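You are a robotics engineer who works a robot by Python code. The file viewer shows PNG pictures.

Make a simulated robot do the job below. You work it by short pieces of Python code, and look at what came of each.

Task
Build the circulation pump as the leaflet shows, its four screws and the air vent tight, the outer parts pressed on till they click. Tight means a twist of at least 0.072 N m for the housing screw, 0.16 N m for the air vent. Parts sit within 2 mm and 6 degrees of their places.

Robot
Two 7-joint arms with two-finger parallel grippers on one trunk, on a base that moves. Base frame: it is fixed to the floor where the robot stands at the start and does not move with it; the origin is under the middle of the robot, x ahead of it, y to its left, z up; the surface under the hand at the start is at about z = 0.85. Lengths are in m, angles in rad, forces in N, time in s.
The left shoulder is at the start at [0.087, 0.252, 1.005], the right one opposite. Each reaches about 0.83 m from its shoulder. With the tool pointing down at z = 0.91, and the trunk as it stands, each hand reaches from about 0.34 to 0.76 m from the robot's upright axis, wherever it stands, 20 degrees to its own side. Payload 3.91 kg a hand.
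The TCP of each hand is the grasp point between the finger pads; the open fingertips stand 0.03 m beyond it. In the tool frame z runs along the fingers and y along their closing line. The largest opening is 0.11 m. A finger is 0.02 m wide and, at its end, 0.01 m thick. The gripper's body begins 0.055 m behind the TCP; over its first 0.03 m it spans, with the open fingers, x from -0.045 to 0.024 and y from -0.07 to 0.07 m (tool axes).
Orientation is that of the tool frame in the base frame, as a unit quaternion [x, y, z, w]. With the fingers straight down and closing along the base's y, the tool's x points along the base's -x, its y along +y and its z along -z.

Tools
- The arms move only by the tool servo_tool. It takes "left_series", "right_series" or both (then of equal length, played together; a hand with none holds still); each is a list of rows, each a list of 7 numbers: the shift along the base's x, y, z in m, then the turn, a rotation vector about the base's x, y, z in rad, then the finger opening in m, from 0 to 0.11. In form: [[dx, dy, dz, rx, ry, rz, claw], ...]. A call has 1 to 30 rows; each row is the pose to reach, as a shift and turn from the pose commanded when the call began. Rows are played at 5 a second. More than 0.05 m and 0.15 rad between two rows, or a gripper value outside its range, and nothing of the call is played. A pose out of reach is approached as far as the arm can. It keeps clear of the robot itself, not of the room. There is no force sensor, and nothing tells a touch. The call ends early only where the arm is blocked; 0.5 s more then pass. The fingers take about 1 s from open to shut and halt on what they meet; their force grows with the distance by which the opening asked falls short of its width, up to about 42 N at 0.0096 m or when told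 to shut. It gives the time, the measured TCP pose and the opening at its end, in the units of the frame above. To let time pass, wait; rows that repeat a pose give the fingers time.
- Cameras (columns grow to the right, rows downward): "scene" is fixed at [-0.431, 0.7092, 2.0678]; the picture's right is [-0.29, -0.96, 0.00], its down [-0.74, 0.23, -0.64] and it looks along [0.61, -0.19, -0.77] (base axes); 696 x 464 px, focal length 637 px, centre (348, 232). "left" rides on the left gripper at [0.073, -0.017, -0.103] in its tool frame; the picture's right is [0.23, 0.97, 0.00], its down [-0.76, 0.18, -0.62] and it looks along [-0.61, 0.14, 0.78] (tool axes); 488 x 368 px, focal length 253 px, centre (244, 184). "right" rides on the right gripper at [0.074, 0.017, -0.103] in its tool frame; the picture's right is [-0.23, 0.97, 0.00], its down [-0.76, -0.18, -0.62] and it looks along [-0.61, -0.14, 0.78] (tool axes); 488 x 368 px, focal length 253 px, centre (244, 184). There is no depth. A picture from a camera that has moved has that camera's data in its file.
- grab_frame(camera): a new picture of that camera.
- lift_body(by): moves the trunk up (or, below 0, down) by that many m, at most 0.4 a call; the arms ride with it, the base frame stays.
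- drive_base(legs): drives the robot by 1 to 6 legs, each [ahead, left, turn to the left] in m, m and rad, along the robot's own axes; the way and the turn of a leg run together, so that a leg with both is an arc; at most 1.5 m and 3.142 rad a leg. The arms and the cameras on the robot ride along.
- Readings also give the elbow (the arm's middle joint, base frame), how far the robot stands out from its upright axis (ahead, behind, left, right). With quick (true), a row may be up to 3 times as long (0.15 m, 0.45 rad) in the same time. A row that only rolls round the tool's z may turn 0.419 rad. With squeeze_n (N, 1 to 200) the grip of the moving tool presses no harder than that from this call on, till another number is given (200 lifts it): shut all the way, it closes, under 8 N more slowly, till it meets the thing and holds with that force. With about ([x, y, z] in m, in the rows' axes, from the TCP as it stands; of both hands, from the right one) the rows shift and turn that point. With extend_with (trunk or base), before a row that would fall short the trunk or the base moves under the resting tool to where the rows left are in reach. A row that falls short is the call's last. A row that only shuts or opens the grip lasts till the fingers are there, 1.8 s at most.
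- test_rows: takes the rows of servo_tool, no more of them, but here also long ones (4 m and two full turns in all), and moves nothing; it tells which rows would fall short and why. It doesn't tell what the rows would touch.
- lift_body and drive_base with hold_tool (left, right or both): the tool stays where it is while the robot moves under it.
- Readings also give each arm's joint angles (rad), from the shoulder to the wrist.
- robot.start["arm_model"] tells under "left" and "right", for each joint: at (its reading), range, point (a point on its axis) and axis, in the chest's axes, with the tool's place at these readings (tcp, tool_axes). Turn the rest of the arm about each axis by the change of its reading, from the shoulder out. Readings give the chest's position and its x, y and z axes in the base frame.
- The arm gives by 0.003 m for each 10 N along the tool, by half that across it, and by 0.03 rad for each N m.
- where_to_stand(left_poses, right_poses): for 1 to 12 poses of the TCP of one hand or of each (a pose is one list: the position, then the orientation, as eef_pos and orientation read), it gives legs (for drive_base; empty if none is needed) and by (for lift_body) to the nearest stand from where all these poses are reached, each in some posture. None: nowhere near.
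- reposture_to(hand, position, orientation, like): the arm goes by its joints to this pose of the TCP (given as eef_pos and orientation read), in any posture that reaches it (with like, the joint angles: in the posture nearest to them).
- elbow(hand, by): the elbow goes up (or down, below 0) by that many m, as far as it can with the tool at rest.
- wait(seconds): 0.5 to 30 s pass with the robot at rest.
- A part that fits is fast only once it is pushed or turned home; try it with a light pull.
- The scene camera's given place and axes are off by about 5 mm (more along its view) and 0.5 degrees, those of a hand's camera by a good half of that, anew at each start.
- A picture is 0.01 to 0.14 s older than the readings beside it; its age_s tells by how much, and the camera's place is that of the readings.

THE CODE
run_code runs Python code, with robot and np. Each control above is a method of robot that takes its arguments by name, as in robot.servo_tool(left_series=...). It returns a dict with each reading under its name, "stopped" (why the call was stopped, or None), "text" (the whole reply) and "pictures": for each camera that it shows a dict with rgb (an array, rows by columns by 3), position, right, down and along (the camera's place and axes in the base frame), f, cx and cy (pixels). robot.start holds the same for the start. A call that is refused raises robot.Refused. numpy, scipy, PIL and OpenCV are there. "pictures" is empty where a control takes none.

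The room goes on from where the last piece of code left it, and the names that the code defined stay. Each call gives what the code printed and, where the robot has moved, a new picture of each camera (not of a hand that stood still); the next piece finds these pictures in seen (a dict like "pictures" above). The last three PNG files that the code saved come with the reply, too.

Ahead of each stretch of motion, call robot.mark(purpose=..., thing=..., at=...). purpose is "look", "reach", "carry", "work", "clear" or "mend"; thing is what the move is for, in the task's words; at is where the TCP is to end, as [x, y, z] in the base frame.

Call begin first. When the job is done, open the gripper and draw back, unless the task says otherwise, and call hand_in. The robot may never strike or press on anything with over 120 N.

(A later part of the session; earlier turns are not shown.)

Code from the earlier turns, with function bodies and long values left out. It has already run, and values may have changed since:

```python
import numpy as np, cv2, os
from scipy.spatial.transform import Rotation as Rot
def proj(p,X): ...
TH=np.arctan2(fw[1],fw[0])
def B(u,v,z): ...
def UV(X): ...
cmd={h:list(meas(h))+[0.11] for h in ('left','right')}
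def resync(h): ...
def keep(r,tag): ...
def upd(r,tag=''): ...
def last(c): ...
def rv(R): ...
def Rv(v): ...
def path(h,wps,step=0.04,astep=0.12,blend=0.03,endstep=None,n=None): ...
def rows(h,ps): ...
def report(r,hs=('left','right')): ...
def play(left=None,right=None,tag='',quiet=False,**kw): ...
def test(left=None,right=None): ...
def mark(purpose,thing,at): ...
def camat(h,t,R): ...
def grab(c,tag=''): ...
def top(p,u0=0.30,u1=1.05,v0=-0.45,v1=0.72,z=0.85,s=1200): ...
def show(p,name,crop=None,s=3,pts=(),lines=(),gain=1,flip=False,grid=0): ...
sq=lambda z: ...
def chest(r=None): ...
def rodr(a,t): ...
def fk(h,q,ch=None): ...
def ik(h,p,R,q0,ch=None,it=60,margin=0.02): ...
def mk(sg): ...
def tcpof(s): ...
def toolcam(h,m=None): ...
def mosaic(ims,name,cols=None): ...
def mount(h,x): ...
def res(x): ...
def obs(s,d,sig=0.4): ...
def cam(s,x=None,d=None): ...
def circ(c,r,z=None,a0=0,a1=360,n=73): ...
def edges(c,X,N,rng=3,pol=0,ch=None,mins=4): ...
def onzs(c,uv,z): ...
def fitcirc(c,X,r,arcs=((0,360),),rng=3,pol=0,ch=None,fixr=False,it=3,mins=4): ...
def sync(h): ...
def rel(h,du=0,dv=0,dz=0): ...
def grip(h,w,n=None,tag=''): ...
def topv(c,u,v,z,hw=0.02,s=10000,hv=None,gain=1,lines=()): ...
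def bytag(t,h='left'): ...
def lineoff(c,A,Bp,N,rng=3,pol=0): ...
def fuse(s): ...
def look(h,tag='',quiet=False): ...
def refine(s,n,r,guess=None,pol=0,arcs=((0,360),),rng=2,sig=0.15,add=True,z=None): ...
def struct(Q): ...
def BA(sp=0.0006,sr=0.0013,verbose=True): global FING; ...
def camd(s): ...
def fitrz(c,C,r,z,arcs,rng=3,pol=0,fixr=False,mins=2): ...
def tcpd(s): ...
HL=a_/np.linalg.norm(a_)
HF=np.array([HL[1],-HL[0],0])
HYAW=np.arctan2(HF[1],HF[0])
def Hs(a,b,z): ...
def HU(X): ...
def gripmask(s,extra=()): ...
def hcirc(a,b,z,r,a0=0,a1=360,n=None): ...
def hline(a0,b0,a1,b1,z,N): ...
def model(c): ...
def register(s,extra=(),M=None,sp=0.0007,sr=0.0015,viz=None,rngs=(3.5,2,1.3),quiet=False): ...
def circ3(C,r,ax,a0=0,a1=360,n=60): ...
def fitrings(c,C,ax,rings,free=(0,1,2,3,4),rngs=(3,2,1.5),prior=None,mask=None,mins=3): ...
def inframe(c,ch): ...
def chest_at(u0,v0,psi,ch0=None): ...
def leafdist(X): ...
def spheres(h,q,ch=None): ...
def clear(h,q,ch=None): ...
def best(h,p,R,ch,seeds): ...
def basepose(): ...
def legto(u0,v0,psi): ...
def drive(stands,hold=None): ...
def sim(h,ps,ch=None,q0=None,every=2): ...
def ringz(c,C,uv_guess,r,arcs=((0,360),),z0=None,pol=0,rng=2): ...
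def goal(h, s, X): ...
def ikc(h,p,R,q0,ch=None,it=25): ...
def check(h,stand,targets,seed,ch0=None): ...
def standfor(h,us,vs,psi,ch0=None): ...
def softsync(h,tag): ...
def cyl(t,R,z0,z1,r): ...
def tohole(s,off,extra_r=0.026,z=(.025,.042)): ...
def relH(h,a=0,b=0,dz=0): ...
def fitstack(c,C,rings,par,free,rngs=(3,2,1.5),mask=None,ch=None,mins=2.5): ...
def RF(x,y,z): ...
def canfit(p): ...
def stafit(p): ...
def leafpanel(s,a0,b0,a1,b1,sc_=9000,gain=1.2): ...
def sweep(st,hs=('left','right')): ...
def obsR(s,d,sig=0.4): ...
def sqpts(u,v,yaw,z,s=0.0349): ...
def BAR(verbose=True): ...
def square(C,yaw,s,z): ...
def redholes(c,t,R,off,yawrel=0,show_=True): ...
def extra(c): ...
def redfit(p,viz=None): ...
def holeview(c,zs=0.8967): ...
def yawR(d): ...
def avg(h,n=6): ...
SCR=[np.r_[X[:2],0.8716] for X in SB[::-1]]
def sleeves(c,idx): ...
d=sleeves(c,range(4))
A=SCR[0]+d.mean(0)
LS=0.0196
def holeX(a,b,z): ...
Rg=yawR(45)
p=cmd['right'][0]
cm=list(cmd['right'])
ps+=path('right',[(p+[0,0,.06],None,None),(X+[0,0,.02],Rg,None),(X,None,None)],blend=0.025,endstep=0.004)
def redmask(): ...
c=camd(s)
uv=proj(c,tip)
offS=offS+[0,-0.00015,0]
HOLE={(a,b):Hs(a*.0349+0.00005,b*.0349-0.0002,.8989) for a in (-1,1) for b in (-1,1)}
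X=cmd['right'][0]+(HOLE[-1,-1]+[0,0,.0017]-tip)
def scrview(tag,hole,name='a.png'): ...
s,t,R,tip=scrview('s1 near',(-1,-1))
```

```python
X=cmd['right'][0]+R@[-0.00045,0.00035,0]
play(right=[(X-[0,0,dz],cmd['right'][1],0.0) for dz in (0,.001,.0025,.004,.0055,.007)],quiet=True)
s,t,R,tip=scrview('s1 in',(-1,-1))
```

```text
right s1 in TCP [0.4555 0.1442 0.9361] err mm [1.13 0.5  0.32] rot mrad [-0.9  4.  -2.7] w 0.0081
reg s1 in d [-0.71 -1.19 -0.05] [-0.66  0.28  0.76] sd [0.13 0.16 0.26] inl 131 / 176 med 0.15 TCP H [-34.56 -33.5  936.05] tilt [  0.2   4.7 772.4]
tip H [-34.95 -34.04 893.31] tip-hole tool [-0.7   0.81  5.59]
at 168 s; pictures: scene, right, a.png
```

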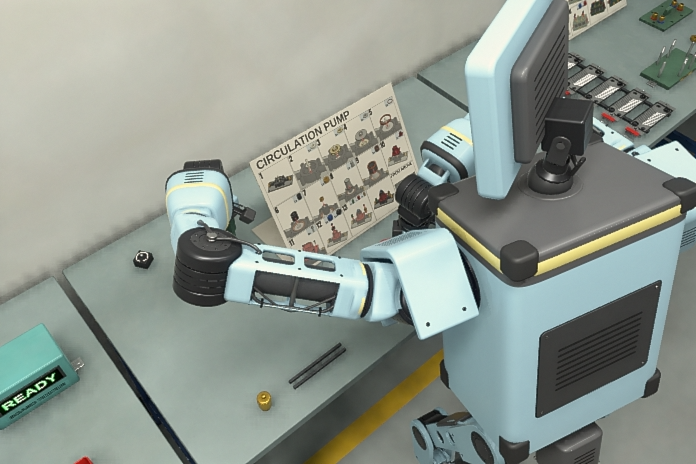

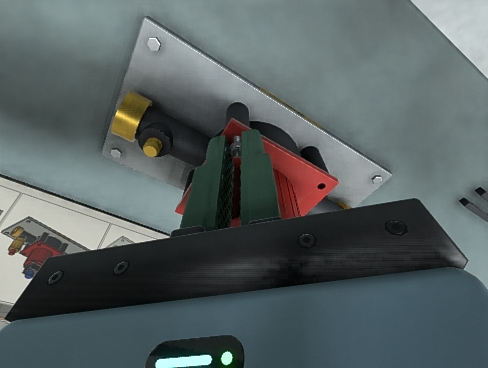

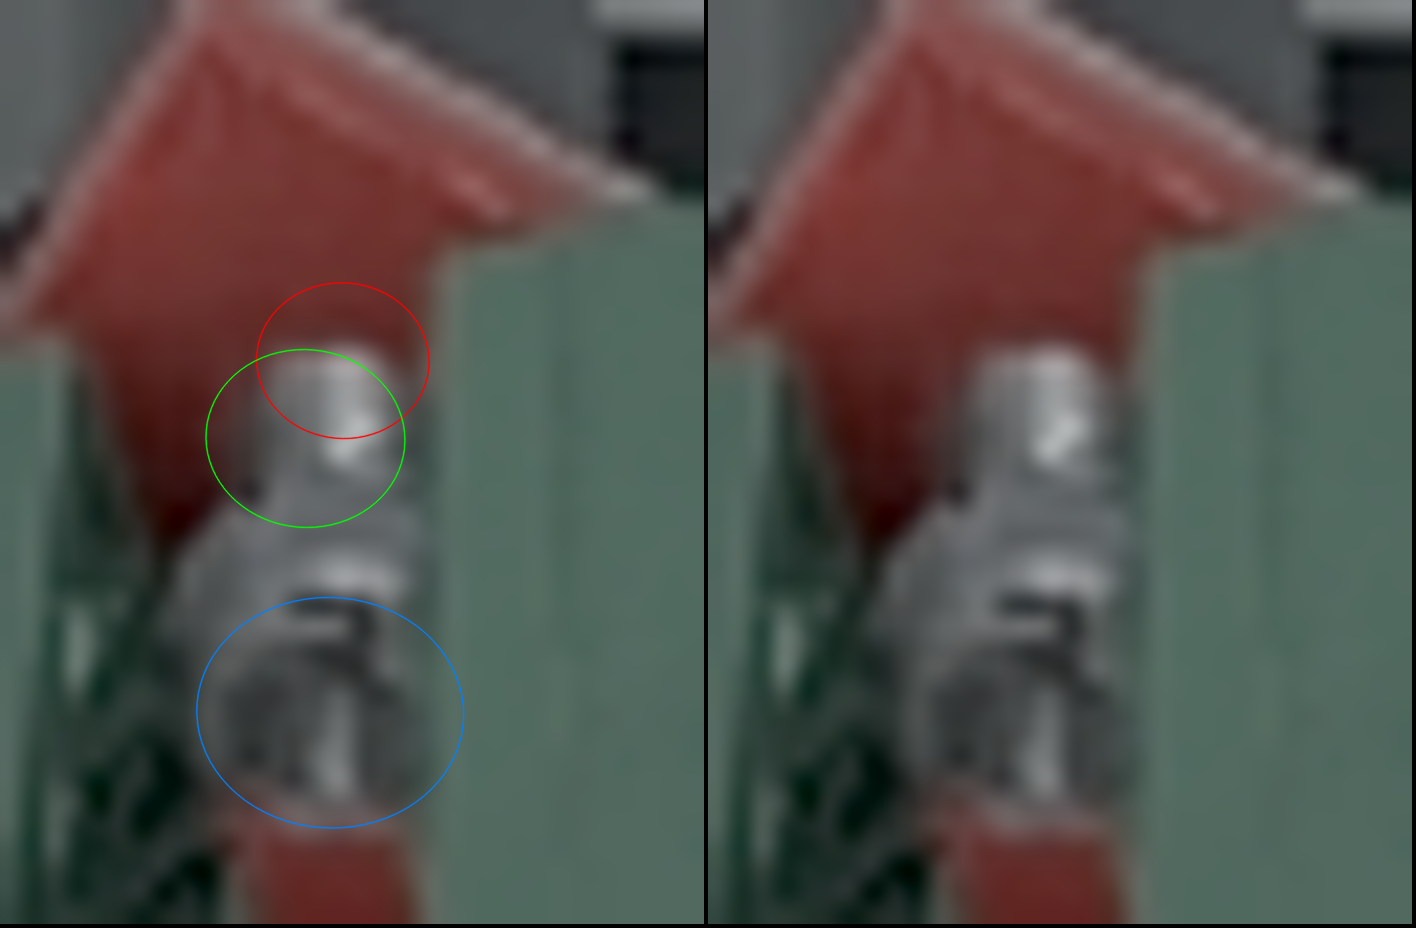

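```python
def flange(s,quiet=False):
    c=camd(s);mask=gripmask(s,[cyl(Hs(0,0,.9),np.eye(3),0,.052,.0305)]);P_=[];NN=[];DD=[]
    for k in range(4):
        n=Rot.from_euler('z',k*np.pi/2).apply(HF);tg=np.cross([0,0,1],n)
        near=(c['position']-Hs(0,0,.9))@n>0.0437
        z=0.8943 if near else 0.8989
        X=Hs(0,0,z)+n*.0437+np.linspace(-.041,.041,30)[:,None]*tg
        E=edges(c,X,np.tile(n,(30,1)),2.5,-1,(1,-.5,-.5),3)
        E=np.array([e for e in E if 0<e[0]<487 and 0<e[1]<367 and not mask[int(e[1]),int(e[0])]]).reshape(-1,2)
        if len(E)>2:
            Q=onzs(c,E,z)-Hs(0,0,z);pf=np.polyfit(Q@tg,Q@n-.0437,1);print(' edge',k,'near' if near else 'far',len(E),'off',round(pf[1]*1e3,2),'slope deg',round(-np.degrees(pf[0]),2),'at mean',round(np.mean(Q@n-.0437)*1e3,2))
    for h,X0 in HOLE.items():
        uv=proj(c,X0)
        if 0<uv[0]<487 and 0<uv[1]<367 and not mask[int(uv[1]),int(uv[0])]:
            try:
                X_,r0,e,E=fitcirc(c,X0,0.0028,((0,360),),3,1,(1,0,0));print(' hole',h,np.round(HU(X_)*1e3,2),round(r0*1e3,2),round(e,2))
            except Exception as ex: pass
for tg in ('red done','s1 over','s1 near','s1 in'): print(tg);flange(bytag(tg,'right'))
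```

```text
red done
 edge 0 far 3 off 0.15 slope deg 0.21 at mean 0.01
 edge 1 far 22 off -0.14 slope deg -0.13 at mean -0.11
 edge 2 near 30 off -0.08 slope deg -0.01 at mean -0.08
 edge 3 far 15 off 0.67 slope deg -0.53 at mean 0.47
 hole (-1, -1) [-34.97 -35.25 898.9 ] 2.75 0.05
 hole (-1, 1) [-34.74  34.65 898.9 ] 2.74 0.05
s1 over
 edge 1 far 12 off 0.26 slope deg 0.06 at mean 0.23
 edge 2 near 27 off -0.06 slope deg -0.02 at mean -0.06
 edge 3 near 4 off 0.15 slope deg -0.18 at mean 0.04
 hole (-1, 1) [-34.91  35.17 898.9 ] 2.59 0.03
s1 near
 edge 1 far 12 off 0.3 slope deg -0.09 at mean 0.34
 edge 2 near 25 off 0.05 slope deg -0.14 at mean 0.04
 edge 3 near 3 off 0.84 slope deg -1.15 at mean 0.07
 hole (-1, 1) [-34.98  35.29 898.9 ] 2.64 0.04
s1 in
 edge 1 far 9 off 0.79 slope deg 0.47 at mean 0.55
 edge 2 near 23 off -0.19 slope deg -0.32 at mean -0.24
 edge 3 near 5 off -0.34 slope deg 0.17 at mean -0.36
 hole (-1, -1) [-34.84 -34.12 898.9 ] 3.11 0.08
 hole (-1, 1) [-34.57  35.52 898.9 ] 2.64 0.05
at 168 s; pictures: none, as the robot has not moved
```

```python
X=relH('right',0,-0.0008,0)
play(right=[(X-[0,0,dz],cmd['right'][1],0.0) for dz in (0,.001,.002,.003,.004)],quiet=True)
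s,t,R,tip=scrview('s1 in2',(-1,-1));flange(s)
```

```text
right s1 in2 TCP [0.455  0.1431 0.9321] err mm [0.55 0.17 0.29] rot mrad [ 1.   5.3 -2.6] w 0.0081
reg s1 in2 d [-0.22 -1.38  0.14] [-0.7   0.18  0.35] sd [0.13 0.15 0.27] inl 127 / 172 med 0.18 TCP H [-34.64 -34.82 932.21] tilt [  2.4   5.1 772.1]
tip H [-35.08 -35.28 889.47] tip-hole tool [ 0.25 -0.    9.43]
 edge 1 far 6 off 1.22 slope deg 1.17 at mean 0.53
 edge 2 near 23 off -0.24 slope deg -0.32 at mean -0.29
 hole (-1, 1) [-34.51  35.45 898.9 ] 2.63 0.04
at 169 s; pictures: scene, right, a.png
```

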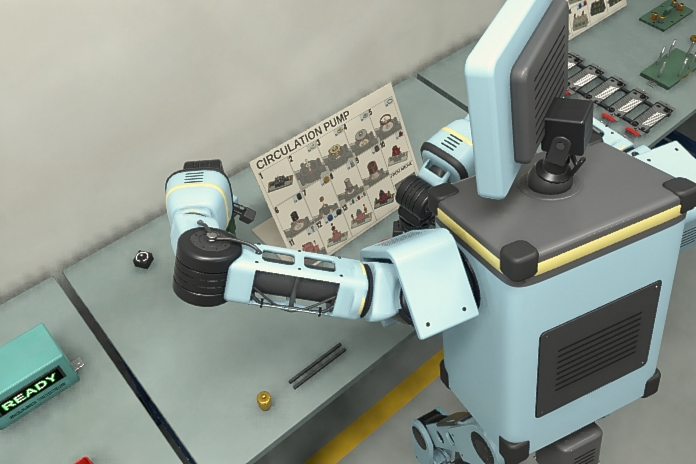

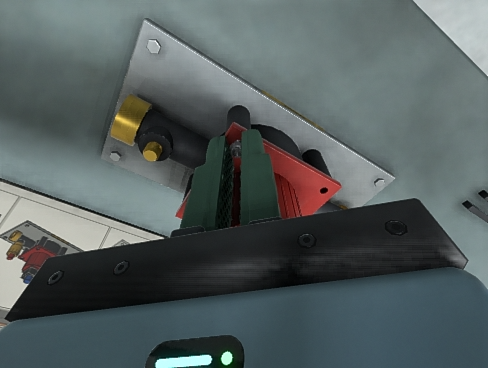

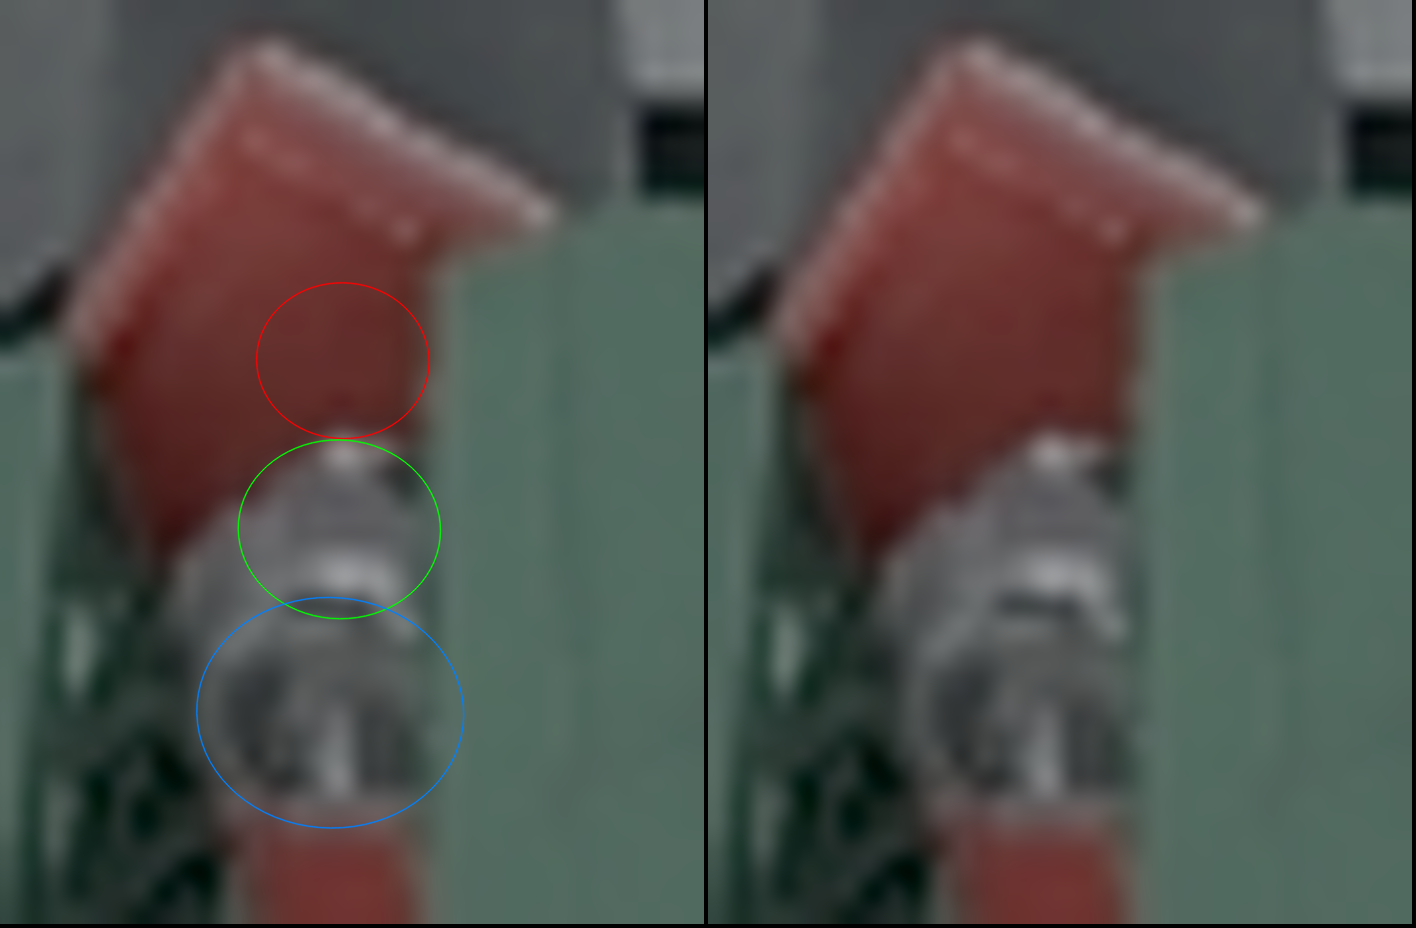

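```python
X=cmd['right'][0]
play(right=[(X-[0,0,dz],cmd['right'][1],0.0) for dz in (.001,.002,.003)],quiet=True)
s,t,R,tip=scrview('s1 in3',(-1,-1));flange(s)
```

```text
right s1 in3 TCP [0.4547 0.142  0.9314] err mm [ 0.31 -0.84  2.62] rot mrad [ 0.9  4.7 -2.7] w 0.0081
reg s1 in3 d [-0.28 -0.14 -0.07] [-0.22  0.09  1.03] sd [0.12 0.15 0.27] inl 126 / 172 med 0.15 TCP H [-34.94 -34.59 931.33] tilt [  2.5   4.3 772.7]
tip H [-35.35 -35.03 888.59] tip-hole tool [ 0.28  0.36 10.32]
 edge 1 far 6 off 0.95 slope deg 1.09 at mean 0.31
 edge 2 near 22 off -0.15 slope deg -0.36 at mean -0.21
 edge 3 near 3 off -0.13 slope deg 0.1 at mean -0.15
 hole (-1, 1) [-34.67  35.3  898.9 ] 2.63 0.04
at 170 s; pictures: scene, a.png
```

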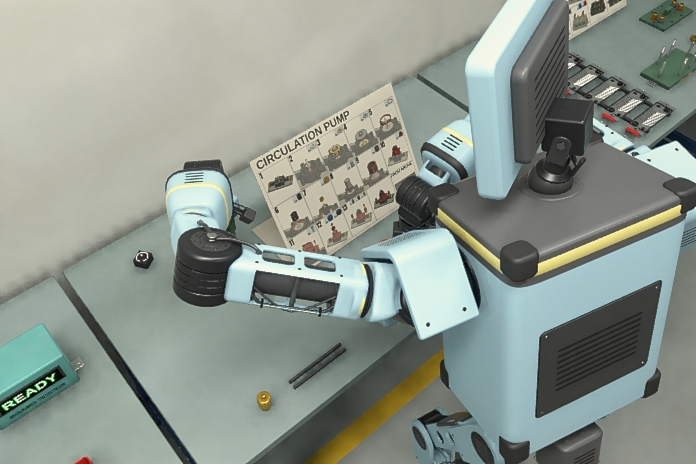

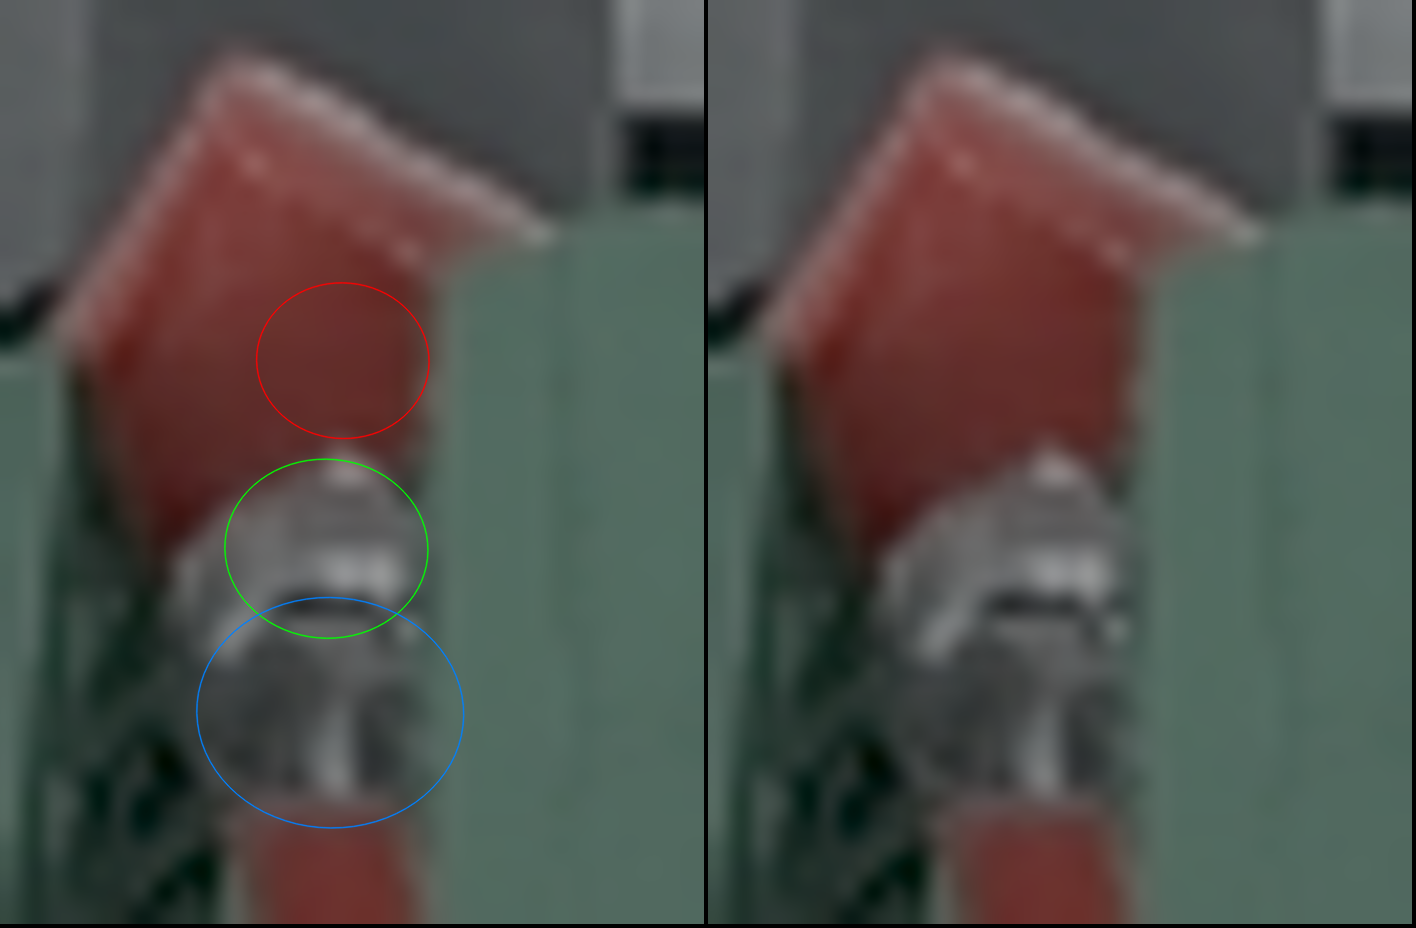

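```python
def twist(h,ang,off,dz=0,w=None,n=None,step=0.3):
    p,R,w0=cmd[h];A=p+R@off;n=n or max(2,int(np.ceil(abs(ang)/step)));out=[]
    for i in range(1,n+1):
        Rn=Rv([0,0,ang*i/n])@R;out.append((A-Rn@off+[0,0,dz*i/n],Rn,w0 if w is None else w))
    return out
mark('work','housing screw',cmd['right'][0])
play(right=twist('right',-np.radians(30),offS*[1,1,0],n=4))
s,t,R,tip=scrview('s1 twisted',(-1,-1));flange(s)
```

```text
right t 171.0 uvz [0.4545 0.1418 0.9321] err mm [-0.12 -0.92  3.32] rot err [0.0019 0.0007 0.0033] w 0.0081 q [1.946, -0.113, -1.895, 1.822, -1.588, 1.232, -1.747]
right s1 twisted TCP [0.4547 0.1421 0.9316] err mm [ 0.09 -0.59  2.79] rot mrad [2.5 0.4 2.7] w 0.0081
reg s1 twisted d [-0.44 -0.18 -0.15] [-0.55  0.24  2.08] sd [0.15 0.17 0.18] inl 112 / 155 med 0.31 TCP H [-35.12 -34.56 931.43] tilt [  2.    0.4 255.5]
tip H [-35.56 -34.79 888.68] tip-hole tool [ 0.6   0.47 10.22]
 edge 1 far 17 off 0.31 slope deg -0.5 at mean 0.47
 edge 2 near 25 off -0.06 slope deg -0.14 at mean -0.07
 hole (-1, 1) [-34.49  35.43 898.9 ] 2.69 0.04
at 171 s; pictures: scene, right, a.png
```

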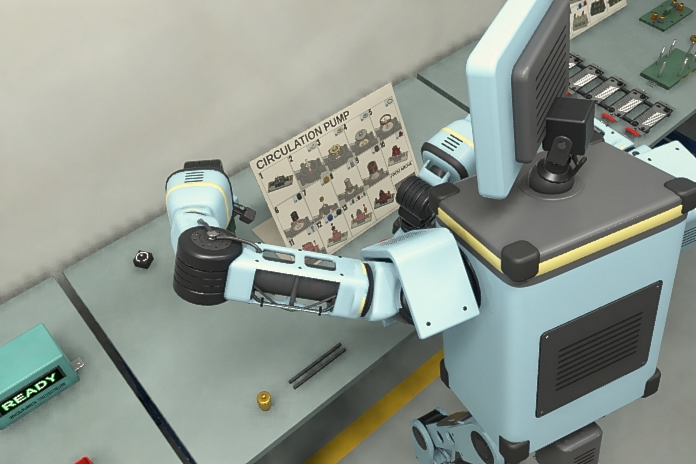

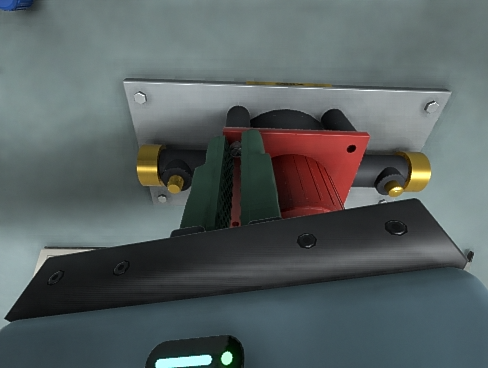

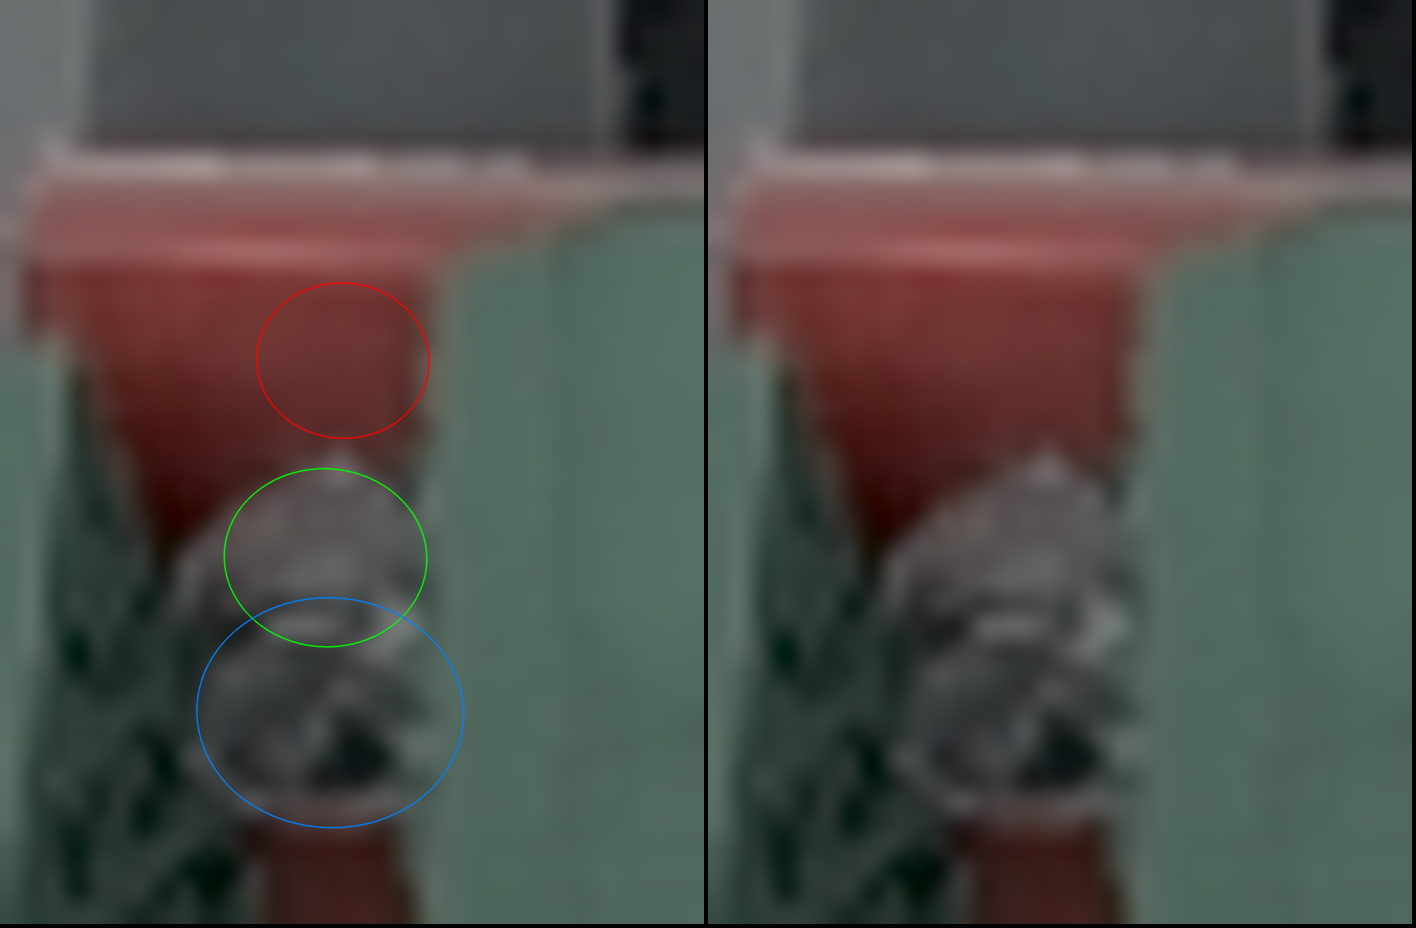

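```python
p,R_,_=cmd['right'];mark('clear','housing screw',p+[0,0,.022])
play(right=[(p+[0,0,.002],R_,0.0),(p+[0,0,.002],R_,0.018)],quiet=True)
play(right=path('right',[(p+[0,0,.022],None,0.022)],step=0.015,endstep=0.008),quiet=True)
s=look('right','s1 done');s['rgb']=avg('right',6);t,R=register(s,extra=redmask());c=camd(s);flange(s)
Xh=np.r_[Hs(-.0349,-.0349,0)[:2],0.9082];uv=proj(c,Xh)
mosaic([show(c,None,(uv[0]-14,uv[1]-18,uv[0]+14,uv[1]+12),24,gain=1.6,lines=l) for l in ([circ(Xh,.0035),circ(Xh,.0047,.9046),circ(Xh,.0028,.8989)],[])],'a.png')
```

```text
right s1 done TCP [0.4537 0.1429 0.9501] err mm [-0.9   0.2  -0.63] rot mrad [1.  0.7 5.4] w 0.0212
reg s1 done d [-0.76  0.04 -0.72] [-0.28  0.66  1.1 ] sd [0.16 0.18 0.19] inl 132 / 191 med 0.27 TCP H [-36.44 -33.56 949.43] tilt [  0.9   1.2 257.2]
 edge 0 far 4 off 0.65 slope deg -1.89 at mean -0.56
 edge 1 far 17 off 0.17 slope deg -0.49 at mean 0.33
 edge 2 near 30 off -0.29 slope deg 0.18 at mean -0.29
 edge 3 far 5 off 0.42 slope deg -0.86 at mean -0.11
 hole (-1, -1) [-34.98 -34.78 898.9 ] 3.41 0.1
 hole (-1, 1) [-34.56  35.23 898.9 ] 2.73 0.03
 hole (1, -1) [ 34.92 -35.04 898.9 ] 2.69 0.05
at 173 s; pictures: scene, right, a.png
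```

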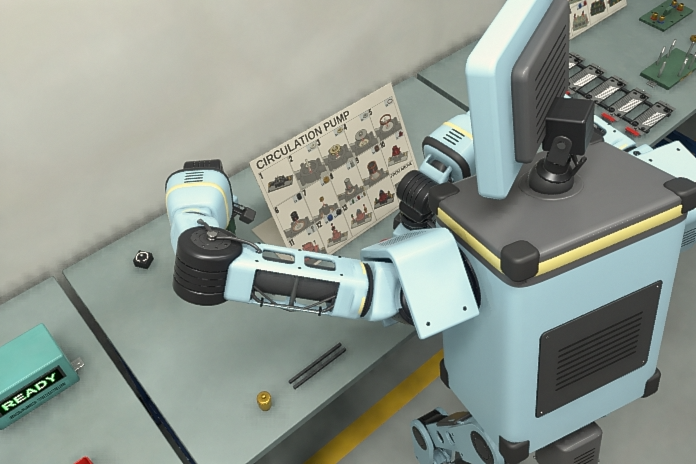

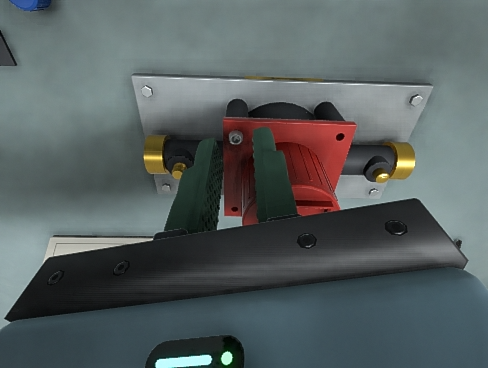

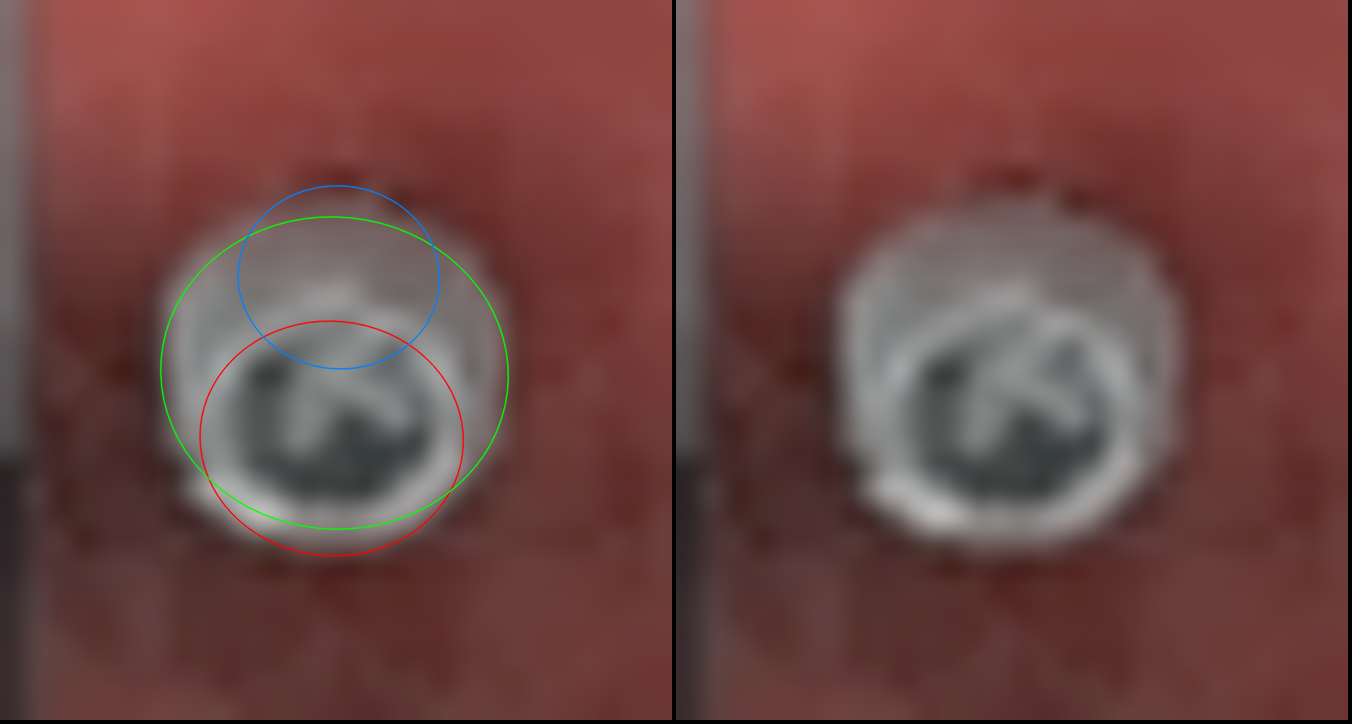

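```python
HOLE={(a,b):Hs(a*.0349+0.0001,b*.0349+0.0000,.8989) for a in (-1,1) for b in (-1,1)}
SCR=[X+B(-0.0003,-0.0001,0) for X in SCR]
def headview(s,i,d,name='a.png'):
    c=cam(s);A=SCR[i]+d;uv=proj(c,A);show(c,name,(uv[0]-30,uv[1]-30,uv[0]+30,uv[1]+18),14,gain=1.6,lines=[circ(A,.0035),circ(A,.0047,.868),circ(A,.00583,.852)])
    o=s['_R'].T@(A-s['_t']);print('tool coords of head top',np.round(o*1e3,2));return o
Rg=yawR(0);X=np.r_[SCR[1][:2],0.8995]-B(0.0007,-0.0002,0);mark('reach','housing screw',X-[0,0,.004])
play(right=path('right',[(X+[0,0,.045],Rg,0.020),(X,None,0.018)],blend=0.03,endstep=0.005))
s=look('right','s2 pre');s['rgb']=avg('right',4);d=sleeves(cam(s),range(4));o=headview(s,1,d.mean(0))
```

```text
right t 174.9 uvz [ 0.4114 -0.0735  0.9001] err mm [0.51 0.44 0.6 ] rot err [-0.0032  0.0055  0.0033] w 0.0183 q [1.963, 0.539, -2.108, 2.271, -1.841, 1.152, -1.644]
right s2 pre TCP [ 0.4116 -0.074   0.8991] err mm [ 0.61 -0.02 -0.44] rot mrad [-0.3  6.4  2.9] w 0.0183
 sleeve 0 [ 0.43 -1.03  0.  ] 0.03 28
 sleeve 1 [ 0.7  -0.99  0.  ] 0.05 27
 sleeve 2 [ 0.55 -0.98  0.  ] 0.04 30
 sleeve 3 [ 0.53 -0.88  0.  ] 0.03 30
tool coords of head top [-0.82 -1.13 27.46]
at 175 s; pictures: scene, right, a.png
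```

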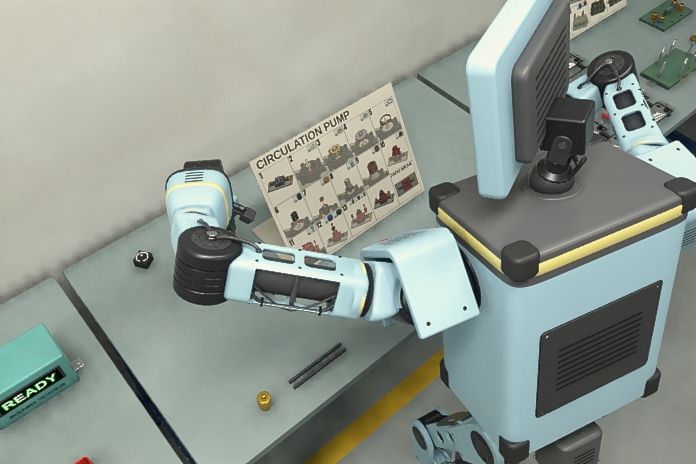

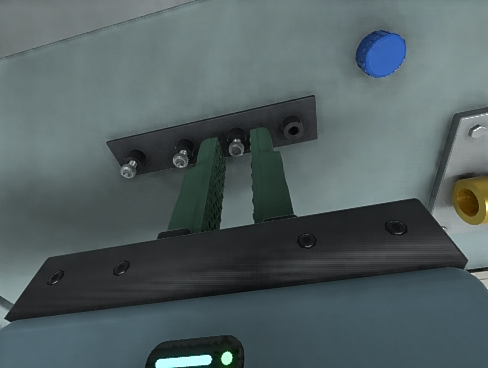

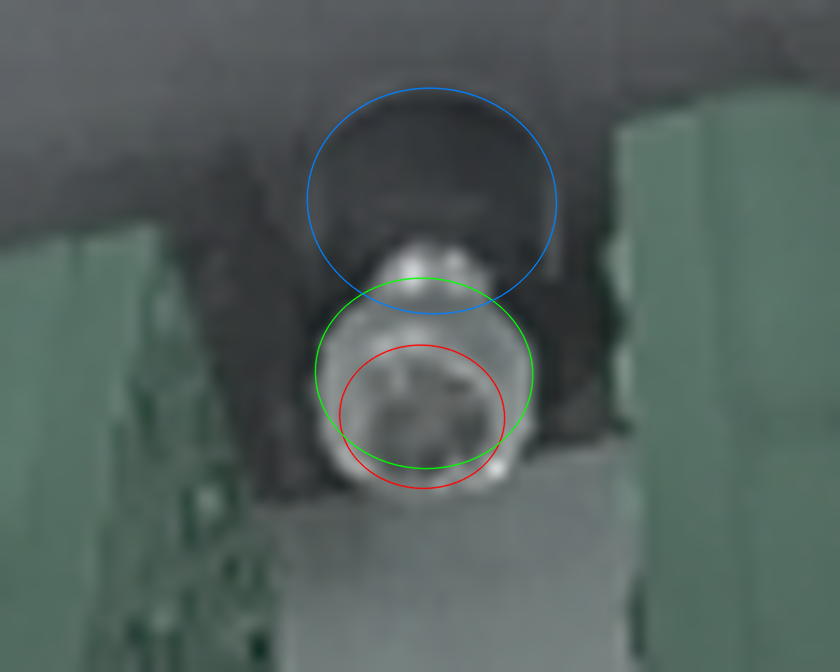

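```python
def gripscrew(s,i,o,g=0.65):
    global offS
    X=cmd['right'][0]+s['_R']@(o*[g,g,0]+[0,0,o[2]-0.0240])
    play(right=[(X,cmd['right'][1],0.016),(X,cmd['right'][1],0.016)],quiet=True);grip('right',0.0,15)
    s=look('right','s%d gripped'%(i+1));s['rgb']=avg('right',4);d=sleeves(cam(s),[k for k in range(4) if k!=i]);o=headview(s,i,d.mean(0));offS=np.r_[o[0],-0.00018,o[2]];return s
s=gripscrew(s,1,o)
```

```text
right t 177.1 uvz [ 0.4121 -0.0748  0.8984] err mm [ 0.64 -0.09  2.36] rot err [-0.0028  0.0035  0.0033] w 0.0081 q [1.957, 0.541, -2.112, 2.265, -1.848, 1.148, -1.648]
right s2 gripped TCP [ 0.4126 -0.0747  0.8972] err mm [ 1.18 -0.05  1.12] rot mrad [-1.3  4.3  3. ] w 0.0081
 sleeve 0 [ 1.12 -0.8   0.  ] 0.03 30
 sleeve 2 [ 1.14 -1.04  0.  ] 0.06 30
 sleeve 3 [ 1.13 -1.24  0.  ] 0.04 30
tool coords of head top [-0.26 -0.4  25.56]
at 177 s; pictures: scene, right, a.png
```

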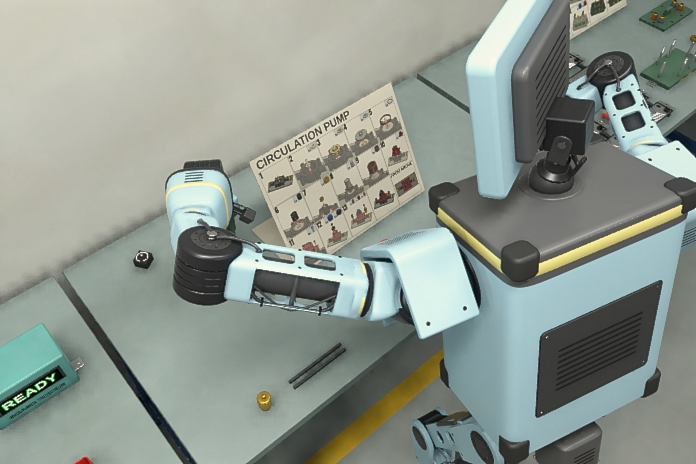

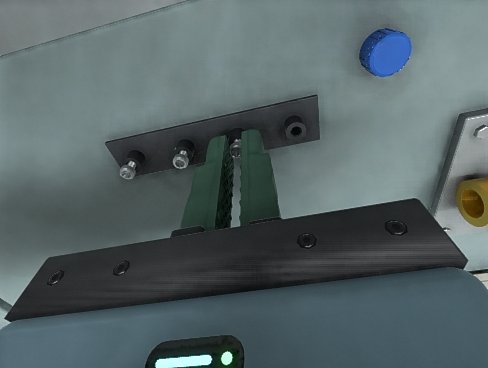

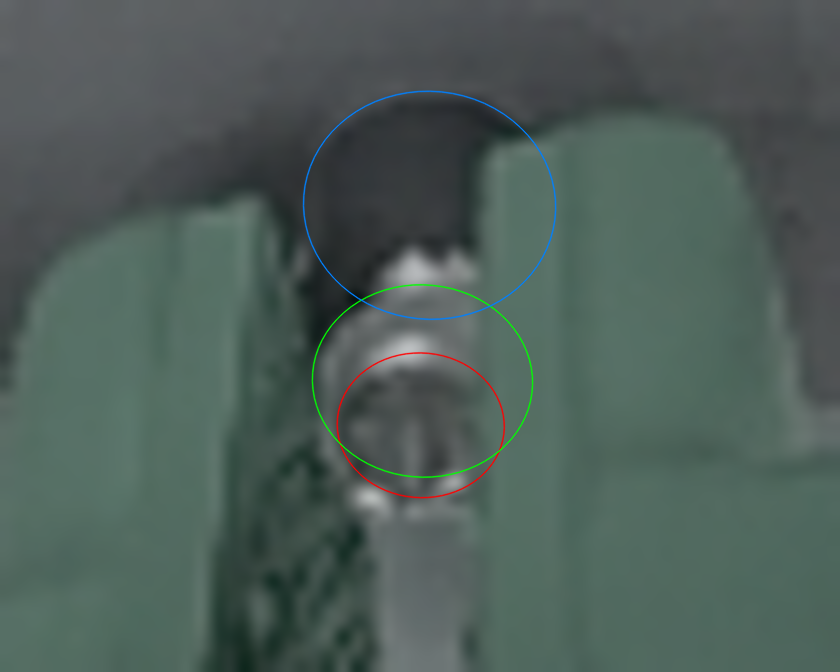

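```python
def carryscrew(hole,yaw,via,zt=0.9025,bias=(0.0005,-0.0003)):
    Rg=yawR(yaw);X=np.r_[HOLE[hole][:2],zt]-Rg@(offS+[0,0,LS])-HF*bias[0]-HL*bias[1];mark('carry','housing screw',X)
    p=cmd['right'][0];cm=list(cmd['right'])
    ps=path('right',[(p+[0,0,.014],None,None)],step=0.008,endstep=0.008);cmd['right']=list(ps[-1])
    ps+=path('right',[(p+[0,0,.06],None,None)]+via+[(X+[0,0,.02],Rg,None),(X,None,None)],blend=0.025,endstep=0.004);cmd['right']=cm
    return ps
def cylclear(ps):
    m=1
    for p,R,w in ps:
        w=max(w,0.008)
        for z,th in ((0.03,0.010),(0.002,0.0145),(-0.03,0.0145)):
            for x in (-.0095,0,.0095):
                for y in (-1,1):
                    for yy in (w/2,w/2+th):
                        Q=HU(p+R@[x,y*yy,z])
                        if Q[2]<0.955: m=min(m,np.hypot(Q[0],Q[1])-0.0305)
    return m
ps=carryscrew((-1,1),-18,[(Hs(-.068,-.02,.966),yawR(-12),None)]);print(len(ps),cylclear(ps))
play(right=ps);s,t,R,tip=scrview('s2 near',(-1,1));flange(s)
```

```text
16 0.004965004608376712
right t 180.7 uvz [0.4564 0.2099 0.9478] err mm [ 1.77 -2.07  0.14] rot err [0.0019 0.0021 0.0006] w 0.0081 q [1.888, -0.286, -1.803, 1.639, -1.578, 1.335, -1.171]
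right s2 near TCP [0.4558 0.2102 0.9477] err mm [ 1.16 -1.7   0.06] rot mrad [2.2 1.3 2. ] w 0.0081
reg s2 near d [-1.1  -0.02 -1.  ] [-0.12  0.67  1.76] sd [0.14 0.17 0.19] inl 161 / 205 med 0.24 TCP H [-35.41  33.73 946.71] tilt [   1.8    2.3 -321.5]
tip H [-35.31  33.57 901.55] tip-hole tool [ 0.09 -1.42 -2.65]
 edge 0 far 4 off -0.46 slope deg -0.48 at mean -0.16
 edge 1 near 17 off 0.04 slope deg -0.37 at mean -0.03
 edge 2 near 29 off -0.36 slope deg 0.63 at mean -0.37
 edge 3 far 10 off -0.17 slope deg -0.28 at mean -0.29
 hole (-1, -1) [-36.18 -35.78 898.9 ] 2.08 0.18
 hole (1, 1) [ 35.2   34.88 898.9 ] 2.64 0.05
at 181 s; pictures: scene, right, a.png
```

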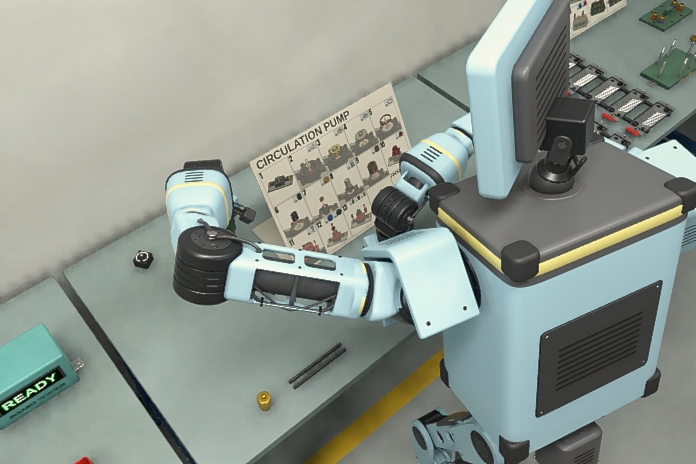

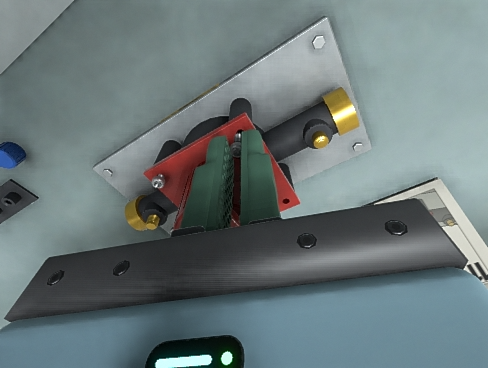

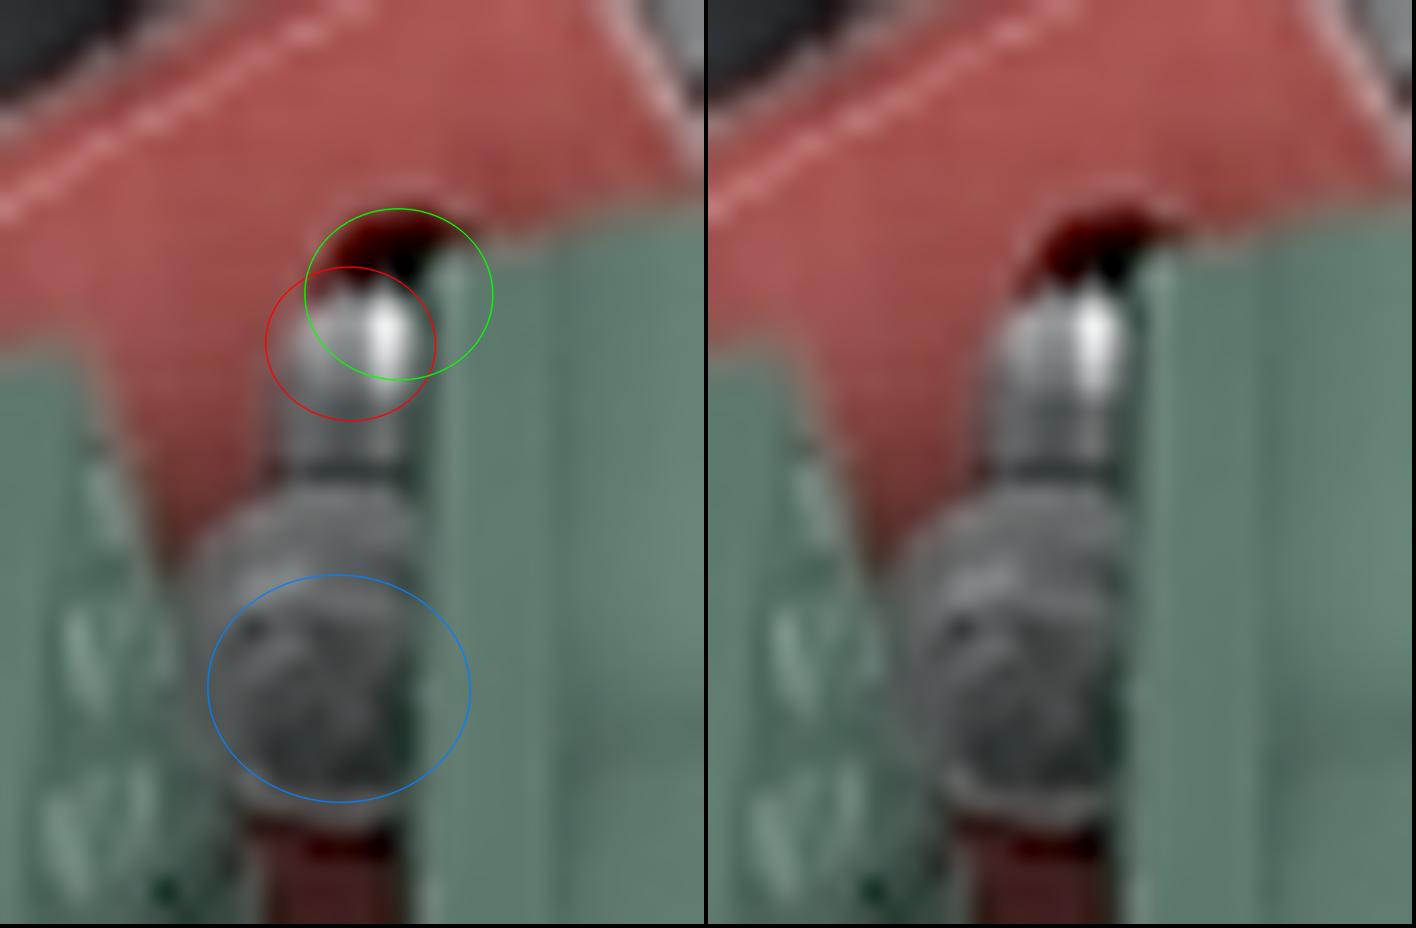

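```python
offS=offS+[-0.0001,0,-0.0007];HOLE[-1,1]=Hs(-.0347,.0351,.8989)
X=cmd['right'][0]+R@[0.0002,0.0011,0]
play(right=[(X-[0,0,dz],cmd['right'][1],0.0) for dz in (.001,.0022)],quiet=True)
s,t,R,tip=scrview('s2 mouth',(-1,1))
```

```text
right s2 mouth TCP [0.4553 0.213  0.9442] err mm [ 0.51 -0.03 -1.28] rot mrad [1.2 1.4 2.1] w 0.0081
reg s2 mouth d [ 0.14  0.32 -0.32] [-0.28  0.06  2.67] sd [0.13 0.16 0.17] inl 165 / 203 med 0.19 TCP H [-34.7   36.86 943.87] tilt [   0.7    1.6 -320.5]
tip H [-34.48  36.61 899.41] tip-hole tool [ 0.25  1.51 -0.51]
at 181 s; pictures: scene, a.png
```

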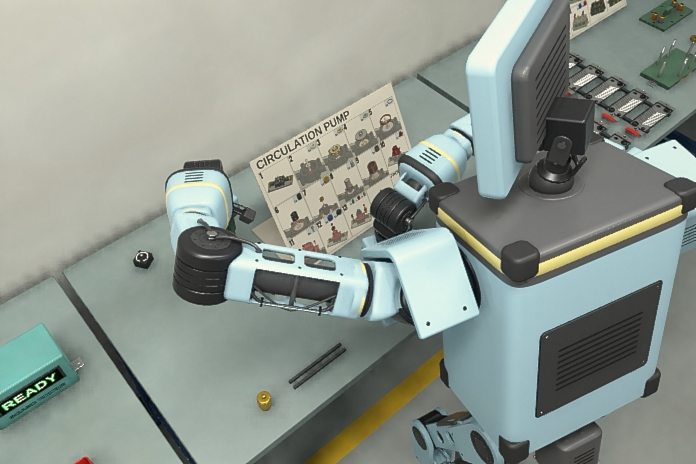

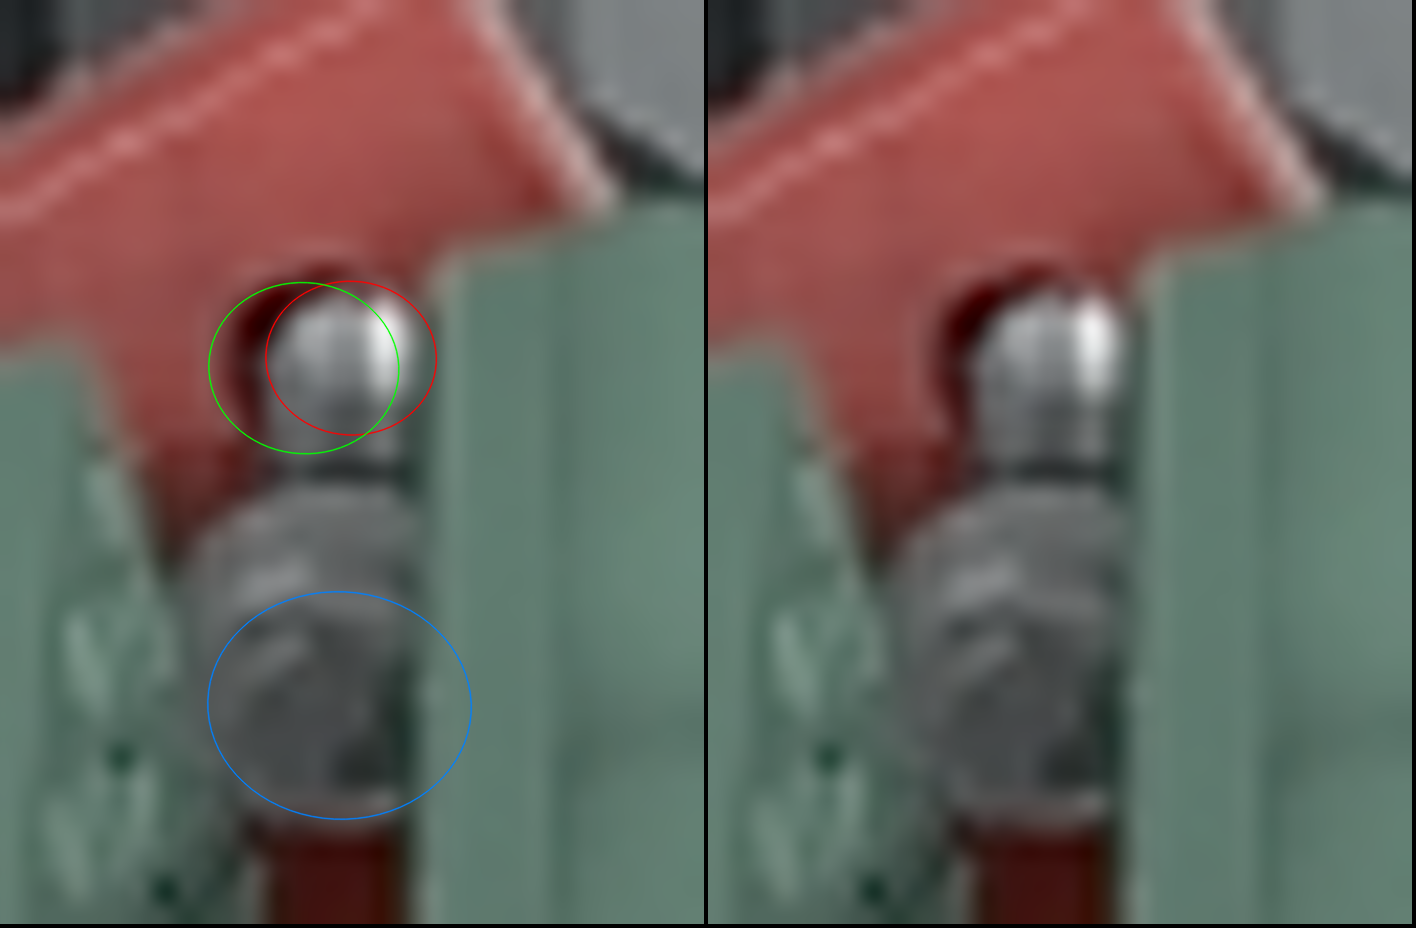

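```python
X=cmd['right'][0]+R@[0.0,-0.0007,0]
play(right=[(X-[0,0,.0003],cmd['right'][1],0.0)],quiet=True)
s,t,R,tip=scrview('s2 mouth2',(-1,1))
```

```text
right s2 mouth2 TCP [0.4554 0.2123 0.9447] err mm [ 0.79 -0.12 -0.45] rot mrad [1.  1.3 0.9] w 0.0081
reg s2 mouth2 d [-0.51  0.2  -0.8 ] [-0.41  0.21  2.67] sd [0.13 0.16 0.18] inl 156 / 203 med 0.2 TCP H [-35.28  35.98 943.91] tilt [   0.3    1.6 -321.7]
tip H [-35.06  35.72 899.45] tip-hole tool [ 0.53  0.48 -0.55]
at 182 s; pictures: scene, a.png
```

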